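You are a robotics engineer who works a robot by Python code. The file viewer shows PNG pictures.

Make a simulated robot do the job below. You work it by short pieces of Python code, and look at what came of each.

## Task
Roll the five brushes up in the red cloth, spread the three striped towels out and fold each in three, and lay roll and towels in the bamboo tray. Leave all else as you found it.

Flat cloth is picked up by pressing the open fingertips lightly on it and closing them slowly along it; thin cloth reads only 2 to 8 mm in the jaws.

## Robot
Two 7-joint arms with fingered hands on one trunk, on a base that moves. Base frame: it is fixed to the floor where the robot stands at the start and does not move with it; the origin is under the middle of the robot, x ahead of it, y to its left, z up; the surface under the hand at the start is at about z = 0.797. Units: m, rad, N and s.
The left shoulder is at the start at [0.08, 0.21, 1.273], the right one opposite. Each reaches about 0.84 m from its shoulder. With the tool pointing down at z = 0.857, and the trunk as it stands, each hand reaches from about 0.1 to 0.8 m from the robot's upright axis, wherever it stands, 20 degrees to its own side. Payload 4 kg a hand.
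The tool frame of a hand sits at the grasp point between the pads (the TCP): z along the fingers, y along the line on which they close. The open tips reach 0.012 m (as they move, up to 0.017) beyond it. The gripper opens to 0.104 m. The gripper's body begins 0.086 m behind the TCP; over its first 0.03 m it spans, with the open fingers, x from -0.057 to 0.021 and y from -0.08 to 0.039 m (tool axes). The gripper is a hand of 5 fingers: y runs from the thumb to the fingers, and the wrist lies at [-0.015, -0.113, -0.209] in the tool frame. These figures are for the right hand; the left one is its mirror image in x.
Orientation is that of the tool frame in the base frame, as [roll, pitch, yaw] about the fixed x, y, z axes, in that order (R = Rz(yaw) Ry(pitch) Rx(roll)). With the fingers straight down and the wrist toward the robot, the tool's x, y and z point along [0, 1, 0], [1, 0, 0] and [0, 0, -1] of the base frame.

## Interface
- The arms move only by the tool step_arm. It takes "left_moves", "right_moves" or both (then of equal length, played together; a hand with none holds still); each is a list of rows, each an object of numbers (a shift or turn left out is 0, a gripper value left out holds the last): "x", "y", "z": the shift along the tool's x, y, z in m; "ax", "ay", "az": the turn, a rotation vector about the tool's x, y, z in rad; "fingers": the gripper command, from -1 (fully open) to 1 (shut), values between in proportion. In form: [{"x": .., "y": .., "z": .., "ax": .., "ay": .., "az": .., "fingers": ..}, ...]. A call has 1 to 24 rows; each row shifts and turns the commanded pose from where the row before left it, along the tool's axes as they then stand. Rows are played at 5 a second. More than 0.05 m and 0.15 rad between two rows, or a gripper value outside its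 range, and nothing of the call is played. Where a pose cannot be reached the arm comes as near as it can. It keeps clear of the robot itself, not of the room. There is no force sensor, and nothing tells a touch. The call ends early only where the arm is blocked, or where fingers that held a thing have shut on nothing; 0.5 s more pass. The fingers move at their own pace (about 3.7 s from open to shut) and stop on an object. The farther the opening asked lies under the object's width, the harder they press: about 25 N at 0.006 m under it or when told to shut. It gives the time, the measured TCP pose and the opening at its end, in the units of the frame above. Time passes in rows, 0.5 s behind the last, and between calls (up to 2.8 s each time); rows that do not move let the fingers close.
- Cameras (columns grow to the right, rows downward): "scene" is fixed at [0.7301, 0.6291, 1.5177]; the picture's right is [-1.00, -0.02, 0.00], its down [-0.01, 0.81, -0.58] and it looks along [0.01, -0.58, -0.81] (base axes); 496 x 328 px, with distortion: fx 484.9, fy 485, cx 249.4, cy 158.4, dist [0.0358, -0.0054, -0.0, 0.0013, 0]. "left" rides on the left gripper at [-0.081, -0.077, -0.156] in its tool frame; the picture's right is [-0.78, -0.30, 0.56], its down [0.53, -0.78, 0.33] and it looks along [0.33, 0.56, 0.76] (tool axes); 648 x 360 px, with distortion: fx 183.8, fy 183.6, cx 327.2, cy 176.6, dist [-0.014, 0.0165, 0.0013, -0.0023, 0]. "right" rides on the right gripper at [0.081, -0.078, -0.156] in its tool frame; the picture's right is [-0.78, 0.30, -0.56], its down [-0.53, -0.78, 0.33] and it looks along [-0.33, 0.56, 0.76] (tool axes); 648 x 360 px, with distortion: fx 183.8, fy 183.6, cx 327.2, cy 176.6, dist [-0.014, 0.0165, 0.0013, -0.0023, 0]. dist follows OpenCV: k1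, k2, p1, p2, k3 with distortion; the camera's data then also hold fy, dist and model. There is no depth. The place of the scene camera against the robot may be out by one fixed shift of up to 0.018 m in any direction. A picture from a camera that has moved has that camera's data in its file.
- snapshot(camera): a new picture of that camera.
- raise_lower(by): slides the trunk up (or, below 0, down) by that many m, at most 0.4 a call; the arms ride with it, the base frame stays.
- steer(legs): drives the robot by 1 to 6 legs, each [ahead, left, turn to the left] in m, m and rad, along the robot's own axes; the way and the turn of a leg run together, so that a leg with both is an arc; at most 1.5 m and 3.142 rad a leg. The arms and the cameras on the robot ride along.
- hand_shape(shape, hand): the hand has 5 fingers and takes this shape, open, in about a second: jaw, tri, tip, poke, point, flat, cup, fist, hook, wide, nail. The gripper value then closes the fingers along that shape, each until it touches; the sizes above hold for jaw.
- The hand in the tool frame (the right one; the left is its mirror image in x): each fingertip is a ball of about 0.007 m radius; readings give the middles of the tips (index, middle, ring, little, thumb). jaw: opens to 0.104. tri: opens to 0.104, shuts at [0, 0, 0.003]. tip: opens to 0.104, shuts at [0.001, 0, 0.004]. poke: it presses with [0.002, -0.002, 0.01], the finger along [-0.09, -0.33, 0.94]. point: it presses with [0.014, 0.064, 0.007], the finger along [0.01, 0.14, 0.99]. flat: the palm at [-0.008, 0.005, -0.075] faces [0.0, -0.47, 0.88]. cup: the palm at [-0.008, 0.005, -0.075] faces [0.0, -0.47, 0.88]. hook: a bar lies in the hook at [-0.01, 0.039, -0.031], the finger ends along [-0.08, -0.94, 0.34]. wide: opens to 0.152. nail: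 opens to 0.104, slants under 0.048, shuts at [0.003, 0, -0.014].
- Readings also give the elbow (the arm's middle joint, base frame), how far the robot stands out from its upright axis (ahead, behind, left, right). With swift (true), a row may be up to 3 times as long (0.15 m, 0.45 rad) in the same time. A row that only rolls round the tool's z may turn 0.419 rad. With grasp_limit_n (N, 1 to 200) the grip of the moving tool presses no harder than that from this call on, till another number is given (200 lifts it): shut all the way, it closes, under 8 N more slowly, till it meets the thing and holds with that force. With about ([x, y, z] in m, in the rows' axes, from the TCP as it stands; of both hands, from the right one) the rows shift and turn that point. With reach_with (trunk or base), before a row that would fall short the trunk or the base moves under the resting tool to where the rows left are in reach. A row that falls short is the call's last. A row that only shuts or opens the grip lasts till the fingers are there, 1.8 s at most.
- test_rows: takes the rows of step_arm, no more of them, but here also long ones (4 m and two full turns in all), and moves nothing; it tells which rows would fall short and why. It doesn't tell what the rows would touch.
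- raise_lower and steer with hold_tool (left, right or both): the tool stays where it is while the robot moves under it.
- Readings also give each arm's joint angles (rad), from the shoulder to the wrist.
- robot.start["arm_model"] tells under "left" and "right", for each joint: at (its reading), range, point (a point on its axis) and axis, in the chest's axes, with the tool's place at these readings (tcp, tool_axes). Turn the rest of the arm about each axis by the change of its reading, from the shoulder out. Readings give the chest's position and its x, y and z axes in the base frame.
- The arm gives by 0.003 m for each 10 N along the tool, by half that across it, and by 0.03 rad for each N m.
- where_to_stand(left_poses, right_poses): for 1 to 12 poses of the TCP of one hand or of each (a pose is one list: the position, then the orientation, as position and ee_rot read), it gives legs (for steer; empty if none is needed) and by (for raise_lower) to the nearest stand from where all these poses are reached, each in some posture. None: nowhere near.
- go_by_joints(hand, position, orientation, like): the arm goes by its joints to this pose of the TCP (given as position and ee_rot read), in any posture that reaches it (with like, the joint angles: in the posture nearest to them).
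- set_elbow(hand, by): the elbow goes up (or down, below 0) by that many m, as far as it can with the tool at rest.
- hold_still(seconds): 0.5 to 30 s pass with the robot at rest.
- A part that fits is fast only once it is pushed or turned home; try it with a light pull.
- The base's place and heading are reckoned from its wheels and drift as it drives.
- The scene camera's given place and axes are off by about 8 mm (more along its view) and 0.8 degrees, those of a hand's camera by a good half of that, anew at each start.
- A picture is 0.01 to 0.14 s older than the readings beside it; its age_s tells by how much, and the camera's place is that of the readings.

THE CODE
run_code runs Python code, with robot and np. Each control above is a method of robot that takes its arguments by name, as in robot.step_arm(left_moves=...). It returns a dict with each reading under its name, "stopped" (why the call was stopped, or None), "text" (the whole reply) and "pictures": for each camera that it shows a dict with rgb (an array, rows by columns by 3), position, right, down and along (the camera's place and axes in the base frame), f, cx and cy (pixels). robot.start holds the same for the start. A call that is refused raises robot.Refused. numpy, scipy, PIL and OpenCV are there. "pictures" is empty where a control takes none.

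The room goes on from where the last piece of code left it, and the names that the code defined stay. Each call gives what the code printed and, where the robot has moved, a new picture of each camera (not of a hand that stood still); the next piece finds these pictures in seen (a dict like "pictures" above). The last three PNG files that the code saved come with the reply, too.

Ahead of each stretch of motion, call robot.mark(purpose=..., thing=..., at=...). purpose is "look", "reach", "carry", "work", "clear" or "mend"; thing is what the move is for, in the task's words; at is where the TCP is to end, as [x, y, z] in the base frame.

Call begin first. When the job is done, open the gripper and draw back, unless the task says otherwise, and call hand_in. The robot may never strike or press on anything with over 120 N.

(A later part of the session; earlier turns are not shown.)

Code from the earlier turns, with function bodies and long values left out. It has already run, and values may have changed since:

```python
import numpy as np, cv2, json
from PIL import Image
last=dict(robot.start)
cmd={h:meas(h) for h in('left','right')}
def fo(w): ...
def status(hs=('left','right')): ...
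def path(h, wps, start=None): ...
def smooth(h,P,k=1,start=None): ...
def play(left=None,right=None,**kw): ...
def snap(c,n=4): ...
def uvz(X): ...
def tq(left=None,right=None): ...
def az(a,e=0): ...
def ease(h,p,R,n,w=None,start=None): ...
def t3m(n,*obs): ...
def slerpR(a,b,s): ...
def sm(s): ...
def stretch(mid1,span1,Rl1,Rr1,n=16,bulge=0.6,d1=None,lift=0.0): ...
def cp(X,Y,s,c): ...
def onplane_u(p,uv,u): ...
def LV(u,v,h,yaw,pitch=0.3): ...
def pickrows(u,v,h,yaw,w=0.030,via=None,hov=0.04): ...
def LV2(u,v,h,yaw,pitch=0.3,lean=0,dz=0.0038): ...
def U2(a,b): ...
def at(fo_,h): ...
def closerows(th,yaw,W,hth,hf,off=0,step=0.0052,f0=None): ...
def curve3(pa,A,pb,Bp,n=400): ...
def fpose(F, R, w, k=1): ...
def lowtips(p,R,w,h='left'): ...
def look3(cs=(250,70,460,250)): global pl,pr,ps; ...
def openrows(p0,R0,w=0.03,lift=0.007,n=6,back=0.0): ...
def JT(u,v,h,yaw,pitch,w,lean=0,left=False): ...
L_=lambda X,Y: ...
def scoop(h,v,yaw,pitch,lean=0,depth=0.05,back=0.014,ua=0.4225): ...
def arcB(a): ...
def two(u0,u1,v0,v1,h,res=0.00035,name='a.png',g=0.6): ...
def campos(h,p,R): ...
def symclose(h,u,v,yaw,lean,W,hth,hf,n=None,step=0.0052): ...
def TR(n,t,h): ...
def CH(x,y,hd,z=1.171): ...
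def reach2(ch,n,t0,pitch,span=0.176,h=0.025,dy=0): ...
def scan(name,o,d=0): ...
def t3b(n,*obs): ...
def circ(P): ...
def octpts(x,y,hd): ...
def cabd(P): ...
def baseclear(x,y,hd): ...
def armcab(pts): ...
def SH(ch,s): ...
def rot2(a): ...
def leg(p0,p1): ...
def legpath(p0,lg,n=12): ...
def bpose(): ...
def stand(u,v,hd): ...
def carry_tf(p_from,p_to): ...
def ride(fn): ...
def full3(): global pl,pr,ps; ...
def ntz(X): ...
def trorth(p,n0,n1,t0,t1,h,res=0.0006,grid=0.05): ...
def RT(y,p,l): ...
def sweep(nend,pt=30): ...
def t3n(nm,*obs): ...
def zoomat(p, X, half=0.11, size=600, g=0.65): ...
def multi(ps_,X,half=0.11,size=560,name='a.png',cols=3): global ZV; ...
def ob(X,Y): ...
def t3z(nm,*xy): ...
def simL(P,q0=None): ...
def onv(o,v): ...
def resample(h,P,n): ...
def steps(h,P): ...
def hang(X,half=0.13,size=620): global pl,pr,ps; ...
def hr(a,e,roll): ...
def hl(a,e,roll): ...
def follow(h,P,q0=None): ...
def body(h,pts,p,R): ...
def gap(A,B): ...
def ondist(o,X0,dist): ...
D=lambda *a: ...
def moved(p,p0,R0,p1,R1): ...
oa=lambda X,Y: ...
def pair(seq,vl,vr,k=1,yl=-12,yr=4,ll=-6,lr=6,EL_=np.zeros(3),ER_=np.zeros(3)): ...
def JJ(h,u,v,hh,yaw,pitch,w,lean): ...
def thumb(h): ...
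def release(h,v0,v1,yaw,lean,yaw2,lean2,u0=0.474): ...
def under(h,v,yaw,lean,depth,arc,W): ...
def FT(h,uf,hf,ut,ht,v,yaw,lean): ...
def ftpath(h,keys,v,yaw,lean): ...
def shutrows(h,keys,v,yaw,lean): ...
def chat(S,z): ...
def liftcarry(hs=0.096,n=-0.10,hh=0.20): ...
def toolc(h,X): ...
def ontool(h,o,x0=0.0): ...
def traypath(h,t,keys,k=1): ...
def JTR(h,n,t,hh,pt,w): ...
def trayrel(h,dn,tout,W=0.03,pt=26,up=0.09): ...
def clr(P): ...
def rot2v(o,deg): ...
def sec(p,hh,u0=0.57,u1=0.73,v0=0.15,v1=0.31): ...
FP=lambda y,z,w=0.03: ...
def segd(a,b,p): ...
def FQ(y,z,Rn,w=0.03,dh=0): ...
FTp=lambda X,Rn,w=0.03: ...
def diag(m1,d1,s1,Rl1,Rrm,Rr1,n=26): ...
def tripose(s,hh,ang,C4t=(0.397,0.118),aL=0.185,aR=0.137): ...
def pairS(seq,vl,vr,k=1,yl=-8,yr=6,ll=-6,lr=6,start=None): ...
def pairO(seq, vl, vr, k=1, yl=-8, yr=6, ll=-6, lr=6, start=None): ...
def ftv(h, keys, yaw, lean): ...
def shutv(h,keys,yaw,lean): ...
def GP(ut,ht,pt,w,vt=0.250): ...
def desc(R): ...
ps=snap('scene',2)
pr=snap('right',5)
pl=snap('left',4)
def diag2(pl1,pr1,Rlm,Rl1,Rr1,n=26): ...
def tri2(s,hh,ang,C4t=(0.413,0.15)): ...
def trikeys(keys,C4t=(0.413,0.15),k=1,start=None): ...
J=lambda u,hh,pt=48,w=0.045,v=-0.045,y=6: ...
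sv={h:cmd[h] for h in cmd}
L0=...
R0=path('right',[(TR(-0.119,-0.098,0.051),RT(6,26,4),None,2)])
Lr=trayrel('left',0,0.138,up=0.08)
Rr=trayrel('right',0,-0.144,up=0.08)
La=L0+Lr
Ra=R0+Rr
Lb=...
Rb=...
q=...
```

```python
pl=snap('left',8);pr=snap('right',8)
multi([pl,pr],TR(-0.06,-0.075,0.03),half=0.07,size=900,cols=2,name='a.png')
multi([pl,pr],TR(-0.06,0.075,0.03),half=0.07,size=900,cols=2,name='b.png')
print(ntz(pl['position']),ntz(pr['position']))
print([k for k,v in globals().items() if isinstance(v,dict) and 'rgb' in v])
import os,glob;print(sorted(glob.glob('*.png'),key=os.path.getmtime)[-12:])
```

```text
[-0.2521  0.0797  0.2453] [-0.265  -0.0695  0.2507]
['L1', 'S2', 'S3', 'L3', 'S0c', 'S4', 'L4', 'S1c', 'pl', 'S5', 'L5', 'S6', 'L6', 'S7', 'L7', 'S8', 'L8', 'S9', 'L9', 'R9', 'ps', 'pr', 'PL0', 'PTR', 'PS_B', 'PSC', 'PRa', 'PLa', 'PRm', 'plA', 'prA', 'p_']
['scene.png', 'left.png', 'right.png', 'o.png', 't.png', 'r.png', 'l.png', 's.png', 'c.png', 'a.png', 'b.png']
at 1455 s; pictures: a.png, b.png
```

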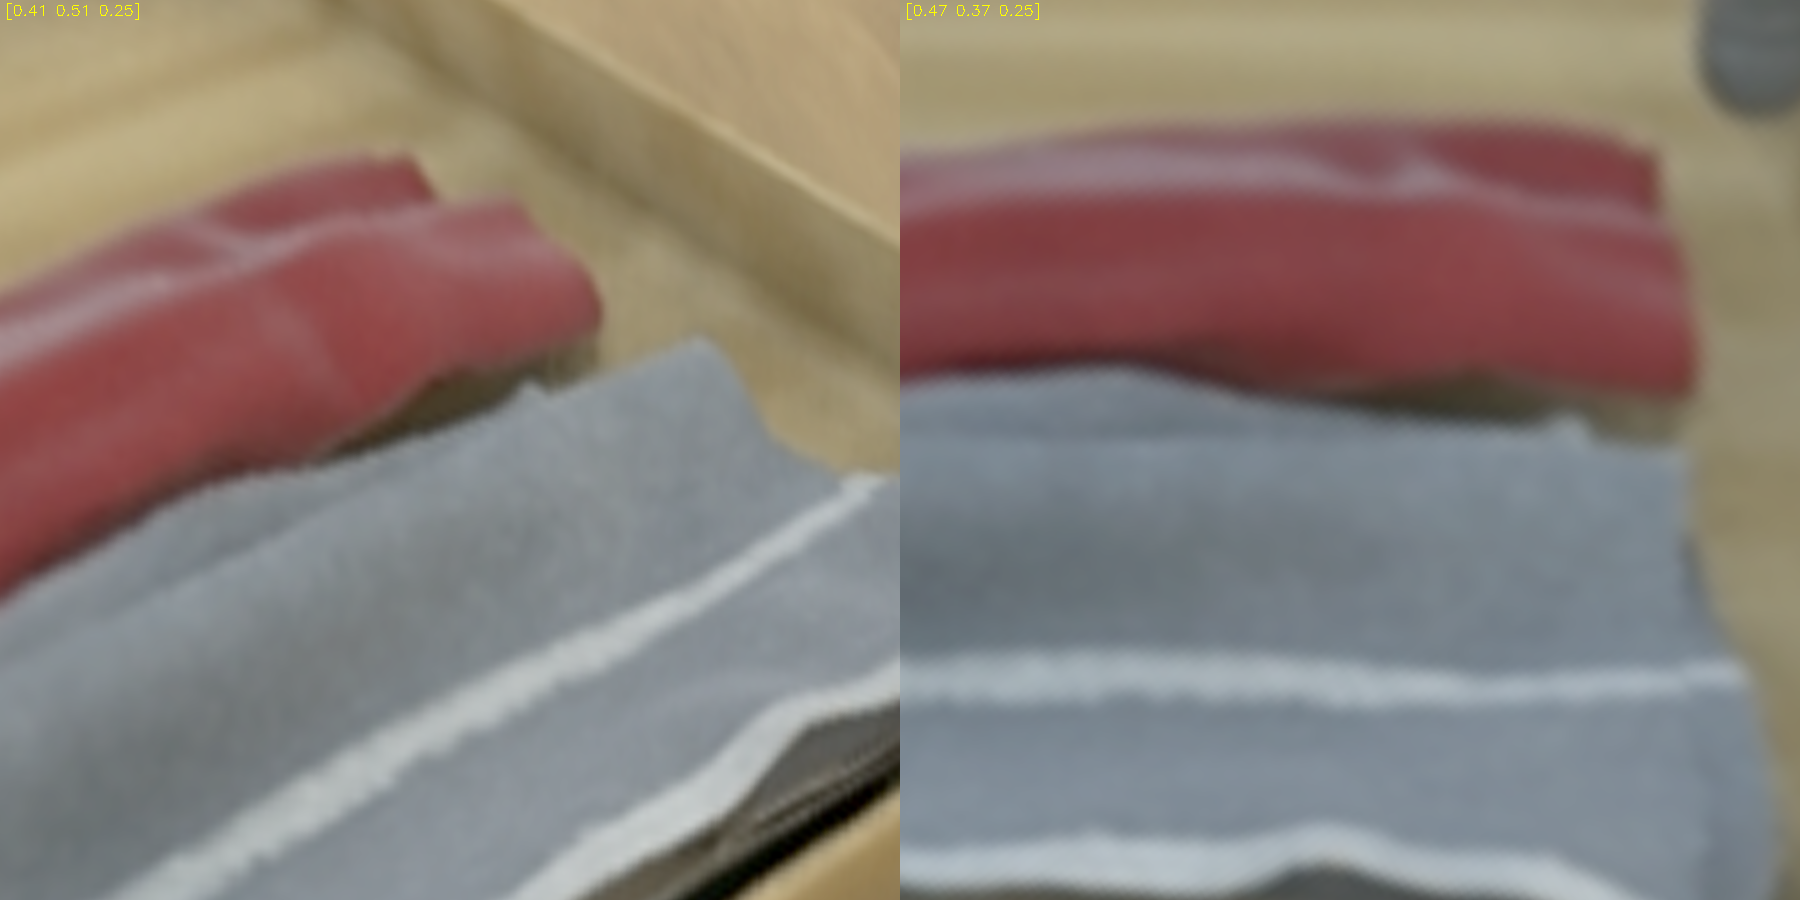

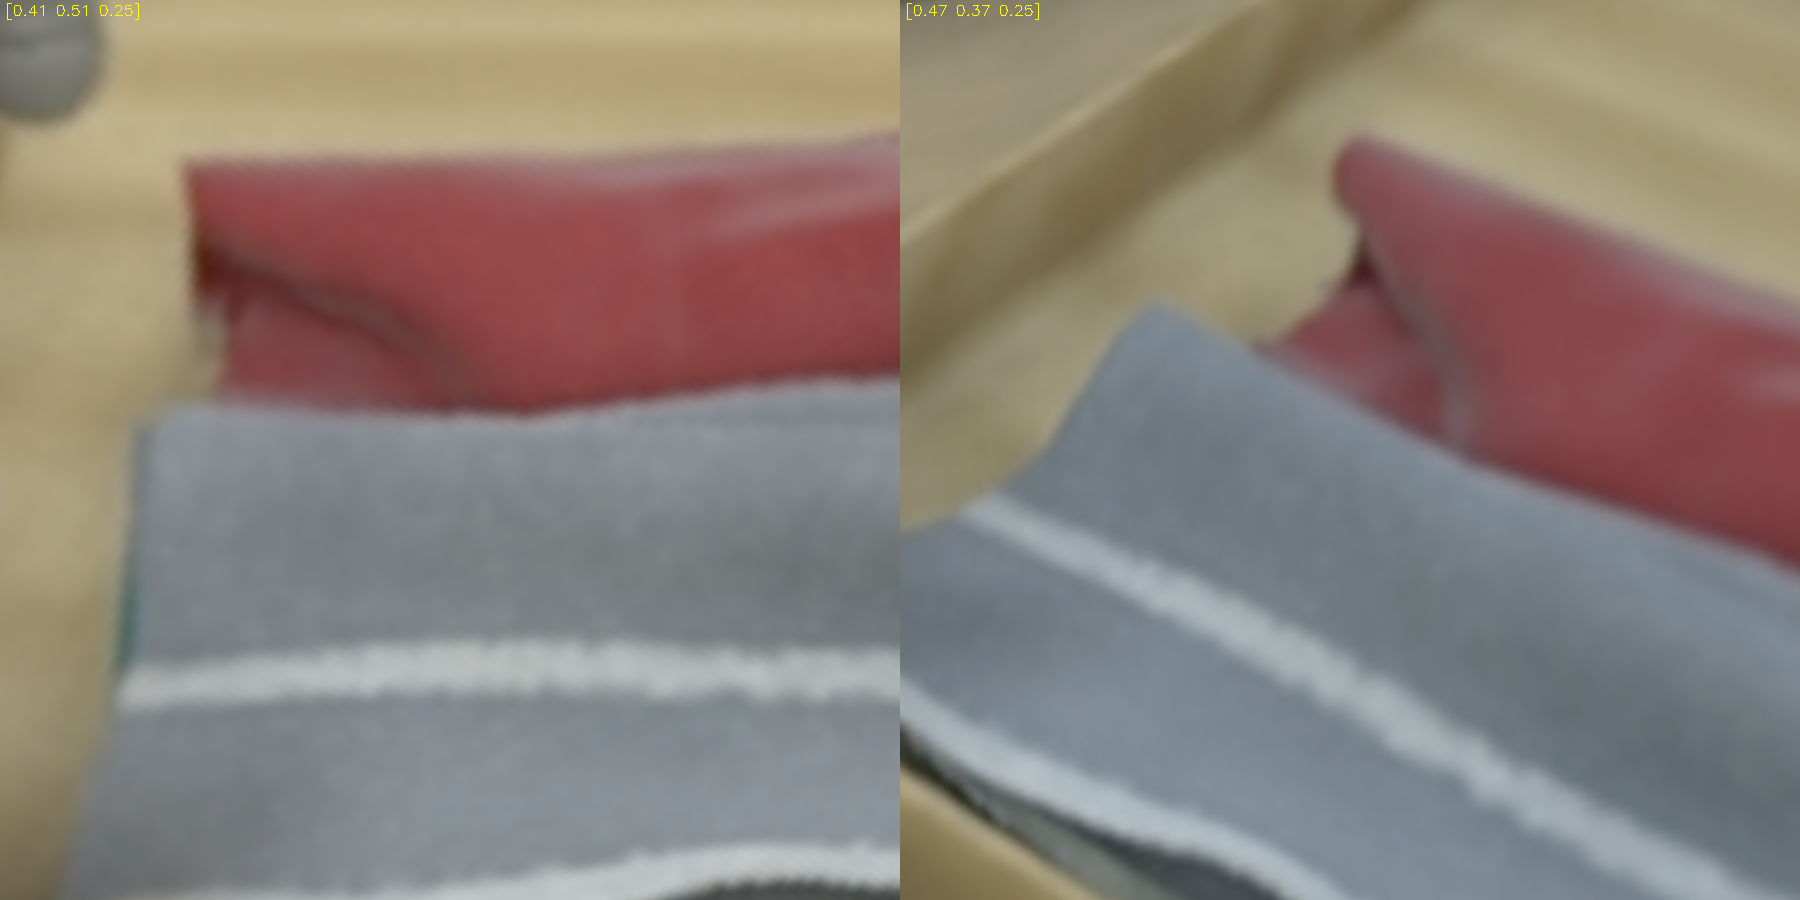

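```python
multi([pl,pr],TR(-0.06,-0.075,0.03),half=0.07,size=900,cols=2,name='a.png')
t3n('bottom hem corner',ob(528,383),ob(1578,417))
t3n('top fold corner',ob(700,338),ob(1688,455))
t3n('hem bump',ob(240,482),ob(1125,367))
Lb=smooth('left',path('left',[(TR(-0.148,0.085,0.175),RT(-8,24,-6),0.07,3),(TR(-0.175,0.055,0.22),RT(-10,26,-6),0.104,4)]),1)
for yaw,n,t,hh in [(25,-0.13,-0.24,0.19),(35,-0.10,-0.26,0.19),(45,-0.08,-0.27,0.18),(55,-0.06,-0.27,0.18)]:
    Rb=smooth('right',path('right',[(TR((n-0.125)/2,(t-0.13)/2,0.17),RT((6+yaw)/2,22,4),0.07,4),(TR(n,t,hh),RT(yaw,22,4),0.104,5)]),1)
    cam=Rb[-1][0]+Rb[-1][1]@np.array([0.081,-0.078,-0.156])
    print(yaw,tq(Lb,Rb),steps('left',Lb),steps('right',Rb),'cam',ntz(cam).round(3),uvz(Rb[-1][0]).round(3))
simL(Lb)
```

```text
bottom hem corner [-0.031 -0.116  0.005] [0.8 0.8]
top fold corner [-0.061 -0.128  0.027] [0.6 0.6]
hem bump [-0.053 -0.04   0.04 ] [1.6 1.6]
25 (True, 'every row is in reach') (0.02, 0.016) (0.017, 0.041) cam [-0.28  -0.233  0.31 ] [0.666 0.284 0.19 ]
35 (True, 'every row is in reach') (0.02, 0.016) (0.019, 0.063) cam [-0.249 -0.279  0.31 ] [0.701 0.28  0.19 ]
45 (True, 'every row is in reach') (0.02, 0.016) (0.021, 0.085) cam [-0.223 -0.314  0.3  ] [0.724 0.281 0.18 ]
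55 (False, 'right hand would fall short: row 9 (row 9: joint 4 at its end (1 is at the shoulder); short by 0.015 m and 0.087 rad; no clear posture reaches the last pose from here; it does with the base 0.1 m ahead and 0.0 to the lef') (0.02, 0.016) (0.022, 0.107) cam [-0.193 -0.339  0.3  ] [0.741 0.29  0.18 ]
L err 0.0000 cab 0.003 margin 0.89 elbow [0.08 0.42 0.16] [ 0.2   0.84 -0.27  1.41  0.45 -1.12 -0.07]
at 1455 s; pictures: scene, a.png
```

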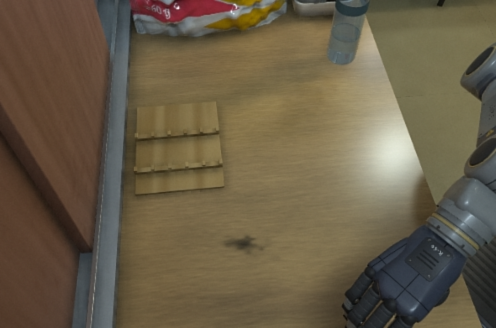

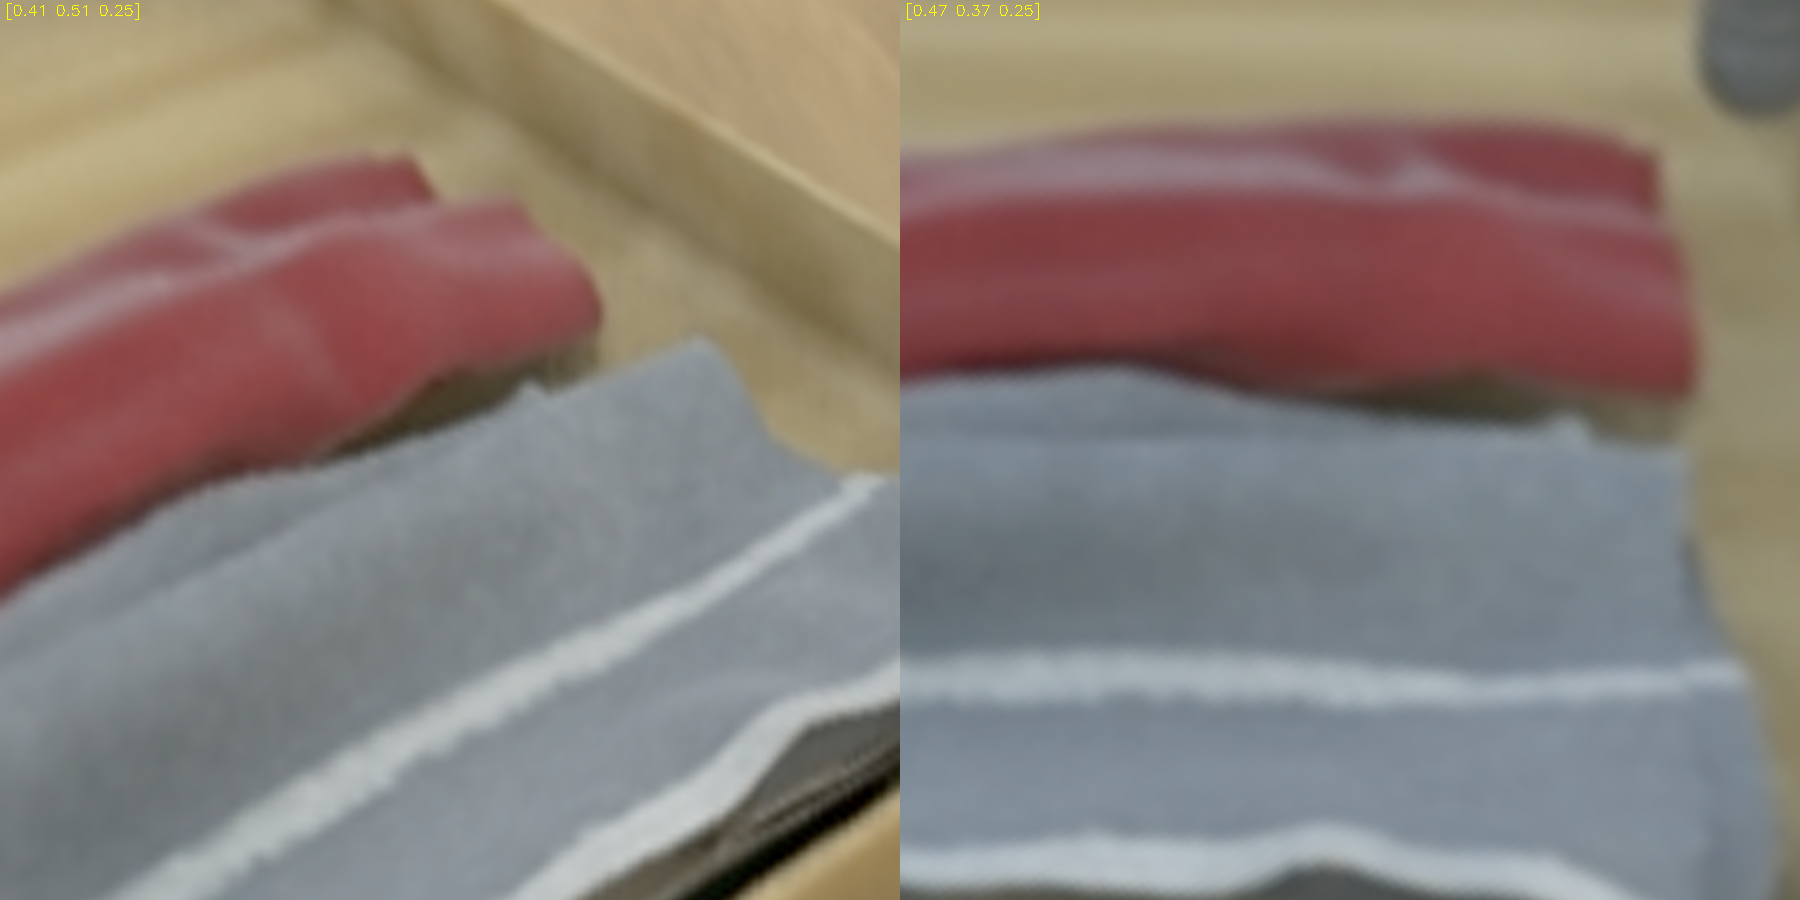

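```python
Lb=smooth('left',path('left',[(TR(-0.148,0.075,0.172),RT(-8,24,-6),0.07,4),(TR(-0.175,0.03,0.22),RT(-10,26,-6),0.104,5)]),1)
Rb=smooth('right',path('right',[(TR(-0.11,-0.195,0.165),RT(23,22,4),0.07,4),(TR(-0.095,-0.265,0.185),RT(40,22,4),0.104,5)]),1)
ok=tq(Lb,Rb);print(ok,steps('left',Lb),steps('right',Rb));simL(Lb)
if ok[0]:
    robot.mark(purpose='clear',thing='towels in the bamboo tray',at=[float(x) for x in Rb[-1][0]])
    r=play(left=Lb,right=Rb)
    status();pl=snap('left',6);pr=snap('right',6)
    multi([pl,pr],TR(-0.06,-0.02,0.03),half=0.19,size=950,cols=2,name='a.png')
    multi([pr],TR(-0.07,-0.12,0.02),half=0.11,size=1000,cols=1,name='b.png')
```

```text
(True, 'every row is in reach') (0.016, 0.012) (0.019, 0.074)
L err 0.0000 cab 0.004 margin 0.89 elbow [0.09 0.41 0.16] [ 0.15  0.84 -0.28  1.41  0.39 -1.12 -0.01]
left p [0.4389 0.5566 1.0145] err mm [-1.9  0.3 -2.5] rot [ 0.4 -0.2 -0.2] open 0.0966 elbow [0.04, 0.413, 0.956] q [0.15, 0.829, -0.278, 1.428, 0.394, -1.127, -0.012]
right p [0.6683 0.3597 0.9769] err mm [-3.8  3.3 -5.1] rot [-0.9  0.2 -0.3] open 0.099 elbow [0.411, 0.006, 1.031] q [0.332, 1.138, -0.384, 0.742, 1.112, -1.075, -0.791]
t 1457.8 stopped None chest [-0.0301, 0.0462, 1.1731]
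at 1459 s; pictures: scene, right, left, a.png, b.png
```

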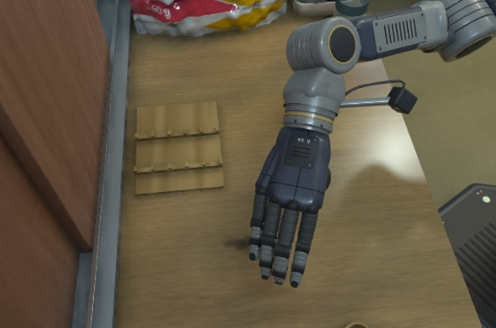

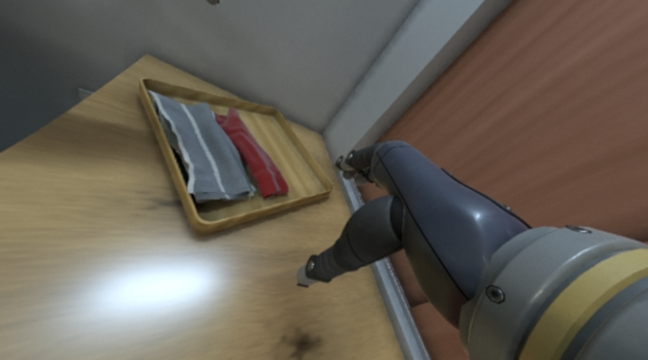

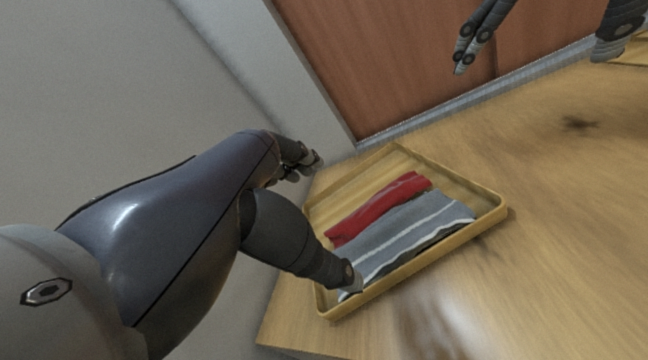

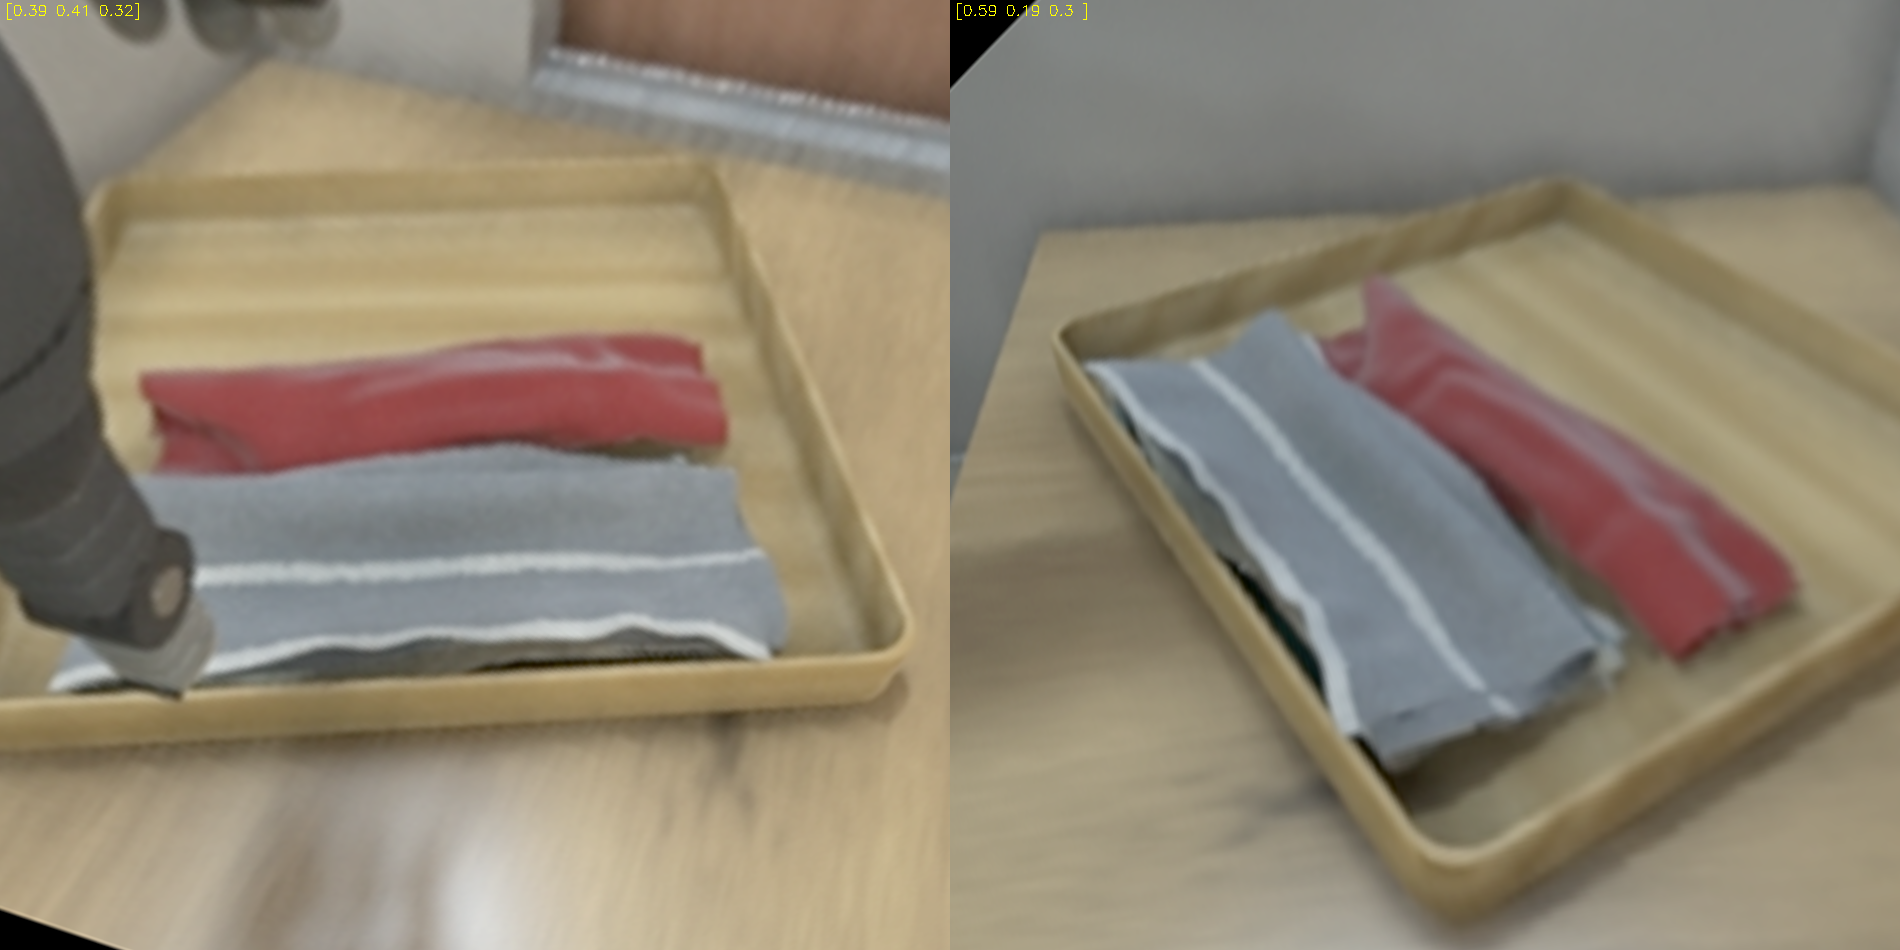

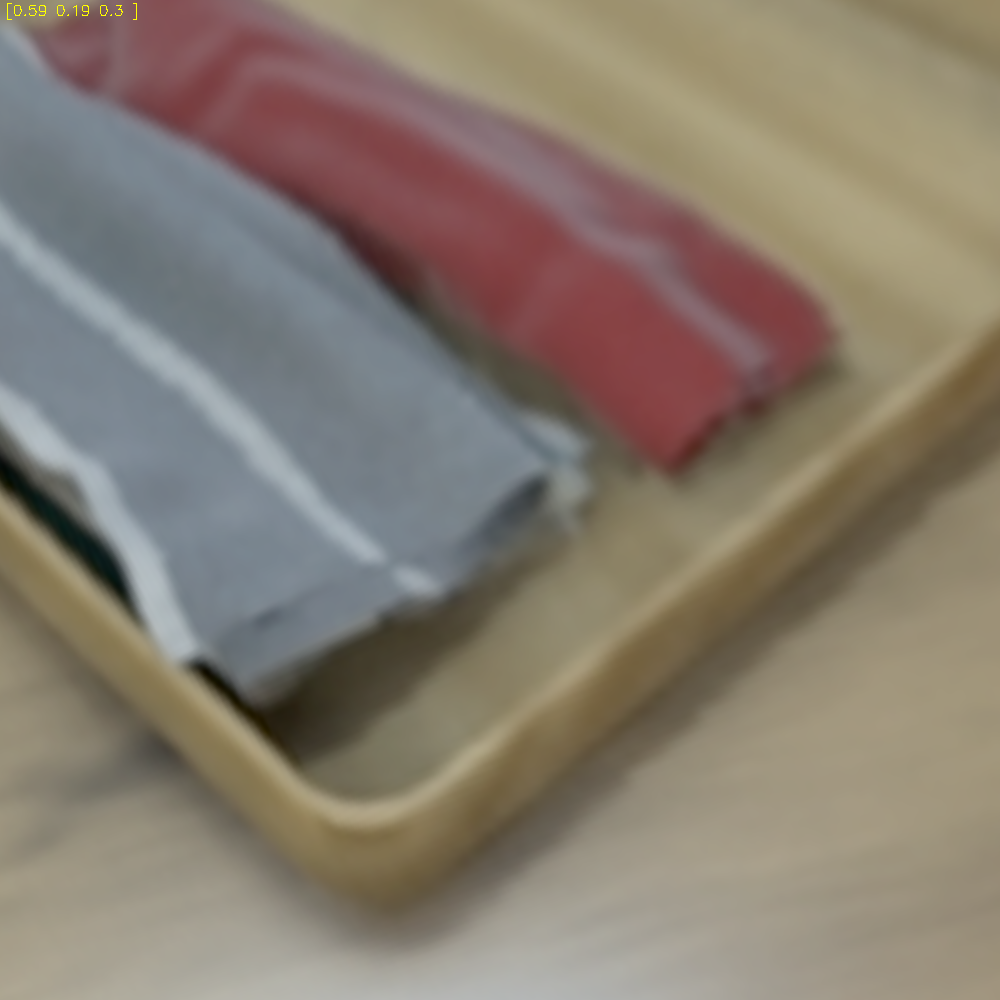

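```python
s0=robot.start['pictures']['scene']['rgb'];s1=snap('scene',4)['rgb']
im=np.hstack([s0,ps['rgb'].astype(np.uint8),np.asarray(s1).astype(np.uint8)])
Image.fromarray(im).resize((int(im.shape[1]*1.3),int(im.shape[0]*1.3)),Image.LANCZOS).save('c.png')
pl2=snap('left',4);pr2=snap('right',4)
Image.fromarray(np.hstack([trorth(p,-0.2,0.19,-0.2,0.2,0.035,0.0005,0.02) for p in (pl2,pr2)])).save('b.png')
print(last['left_opening'],last['right_opening'])
```

```text
0.0966 0.099
at 1463 s; pictures: c.png, b.png
```

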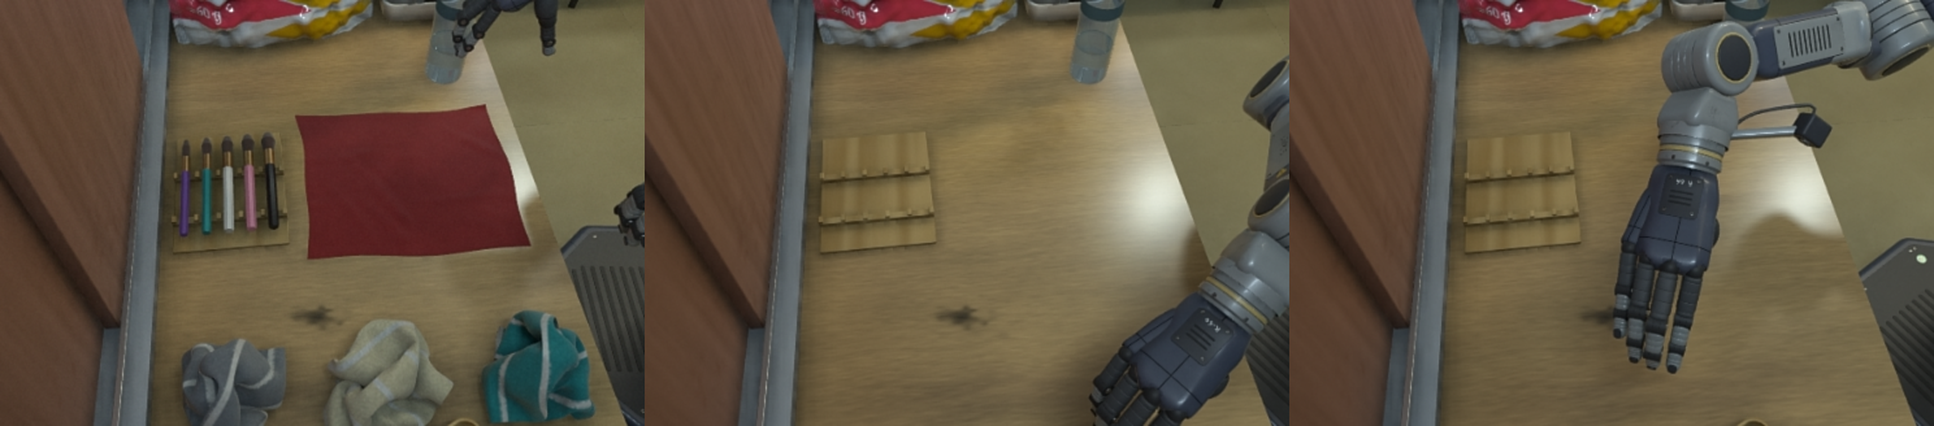

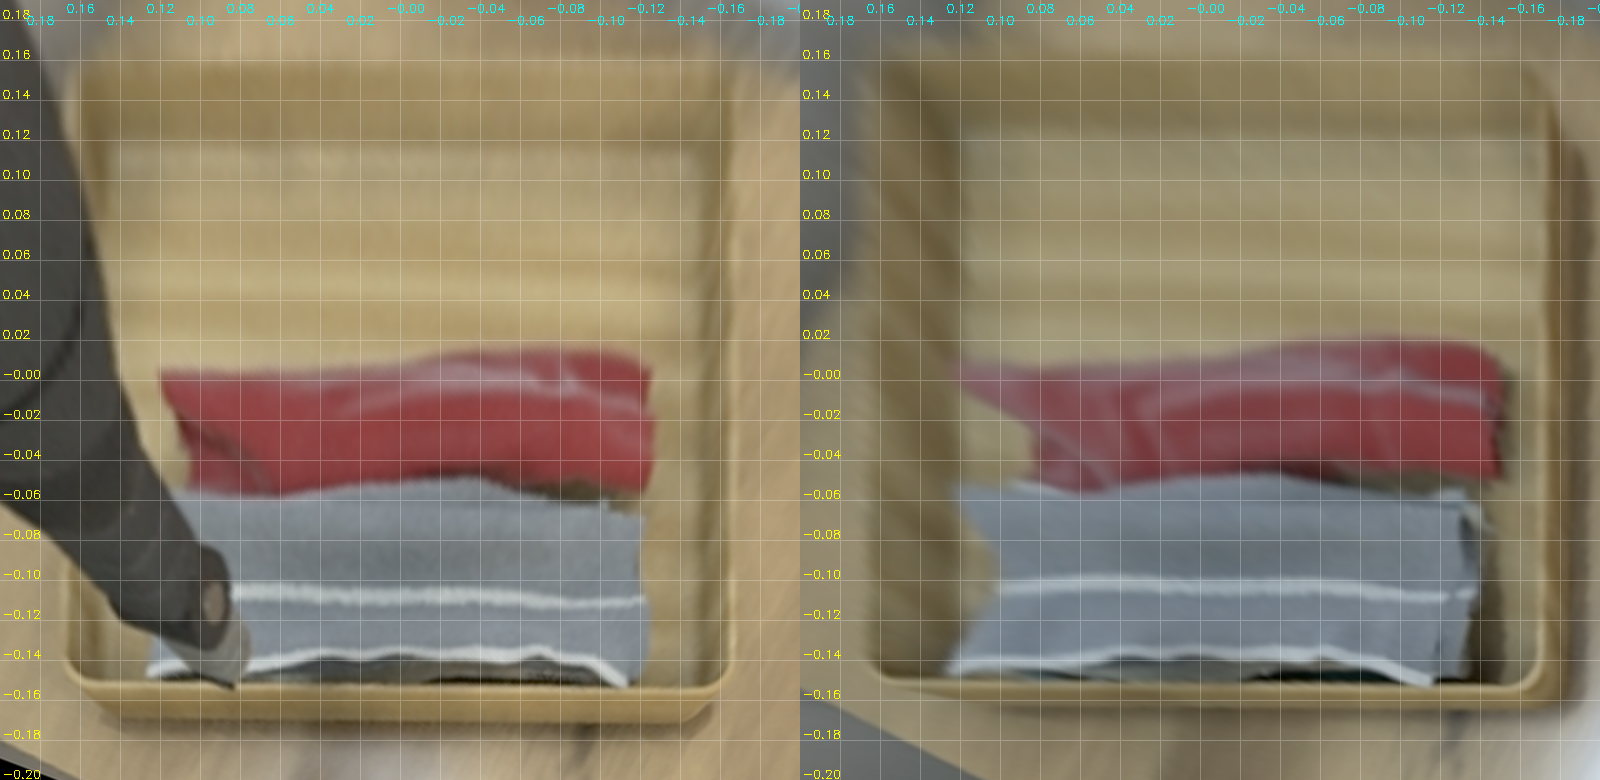

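Request:
hand_in()

```text
Handed in.
```

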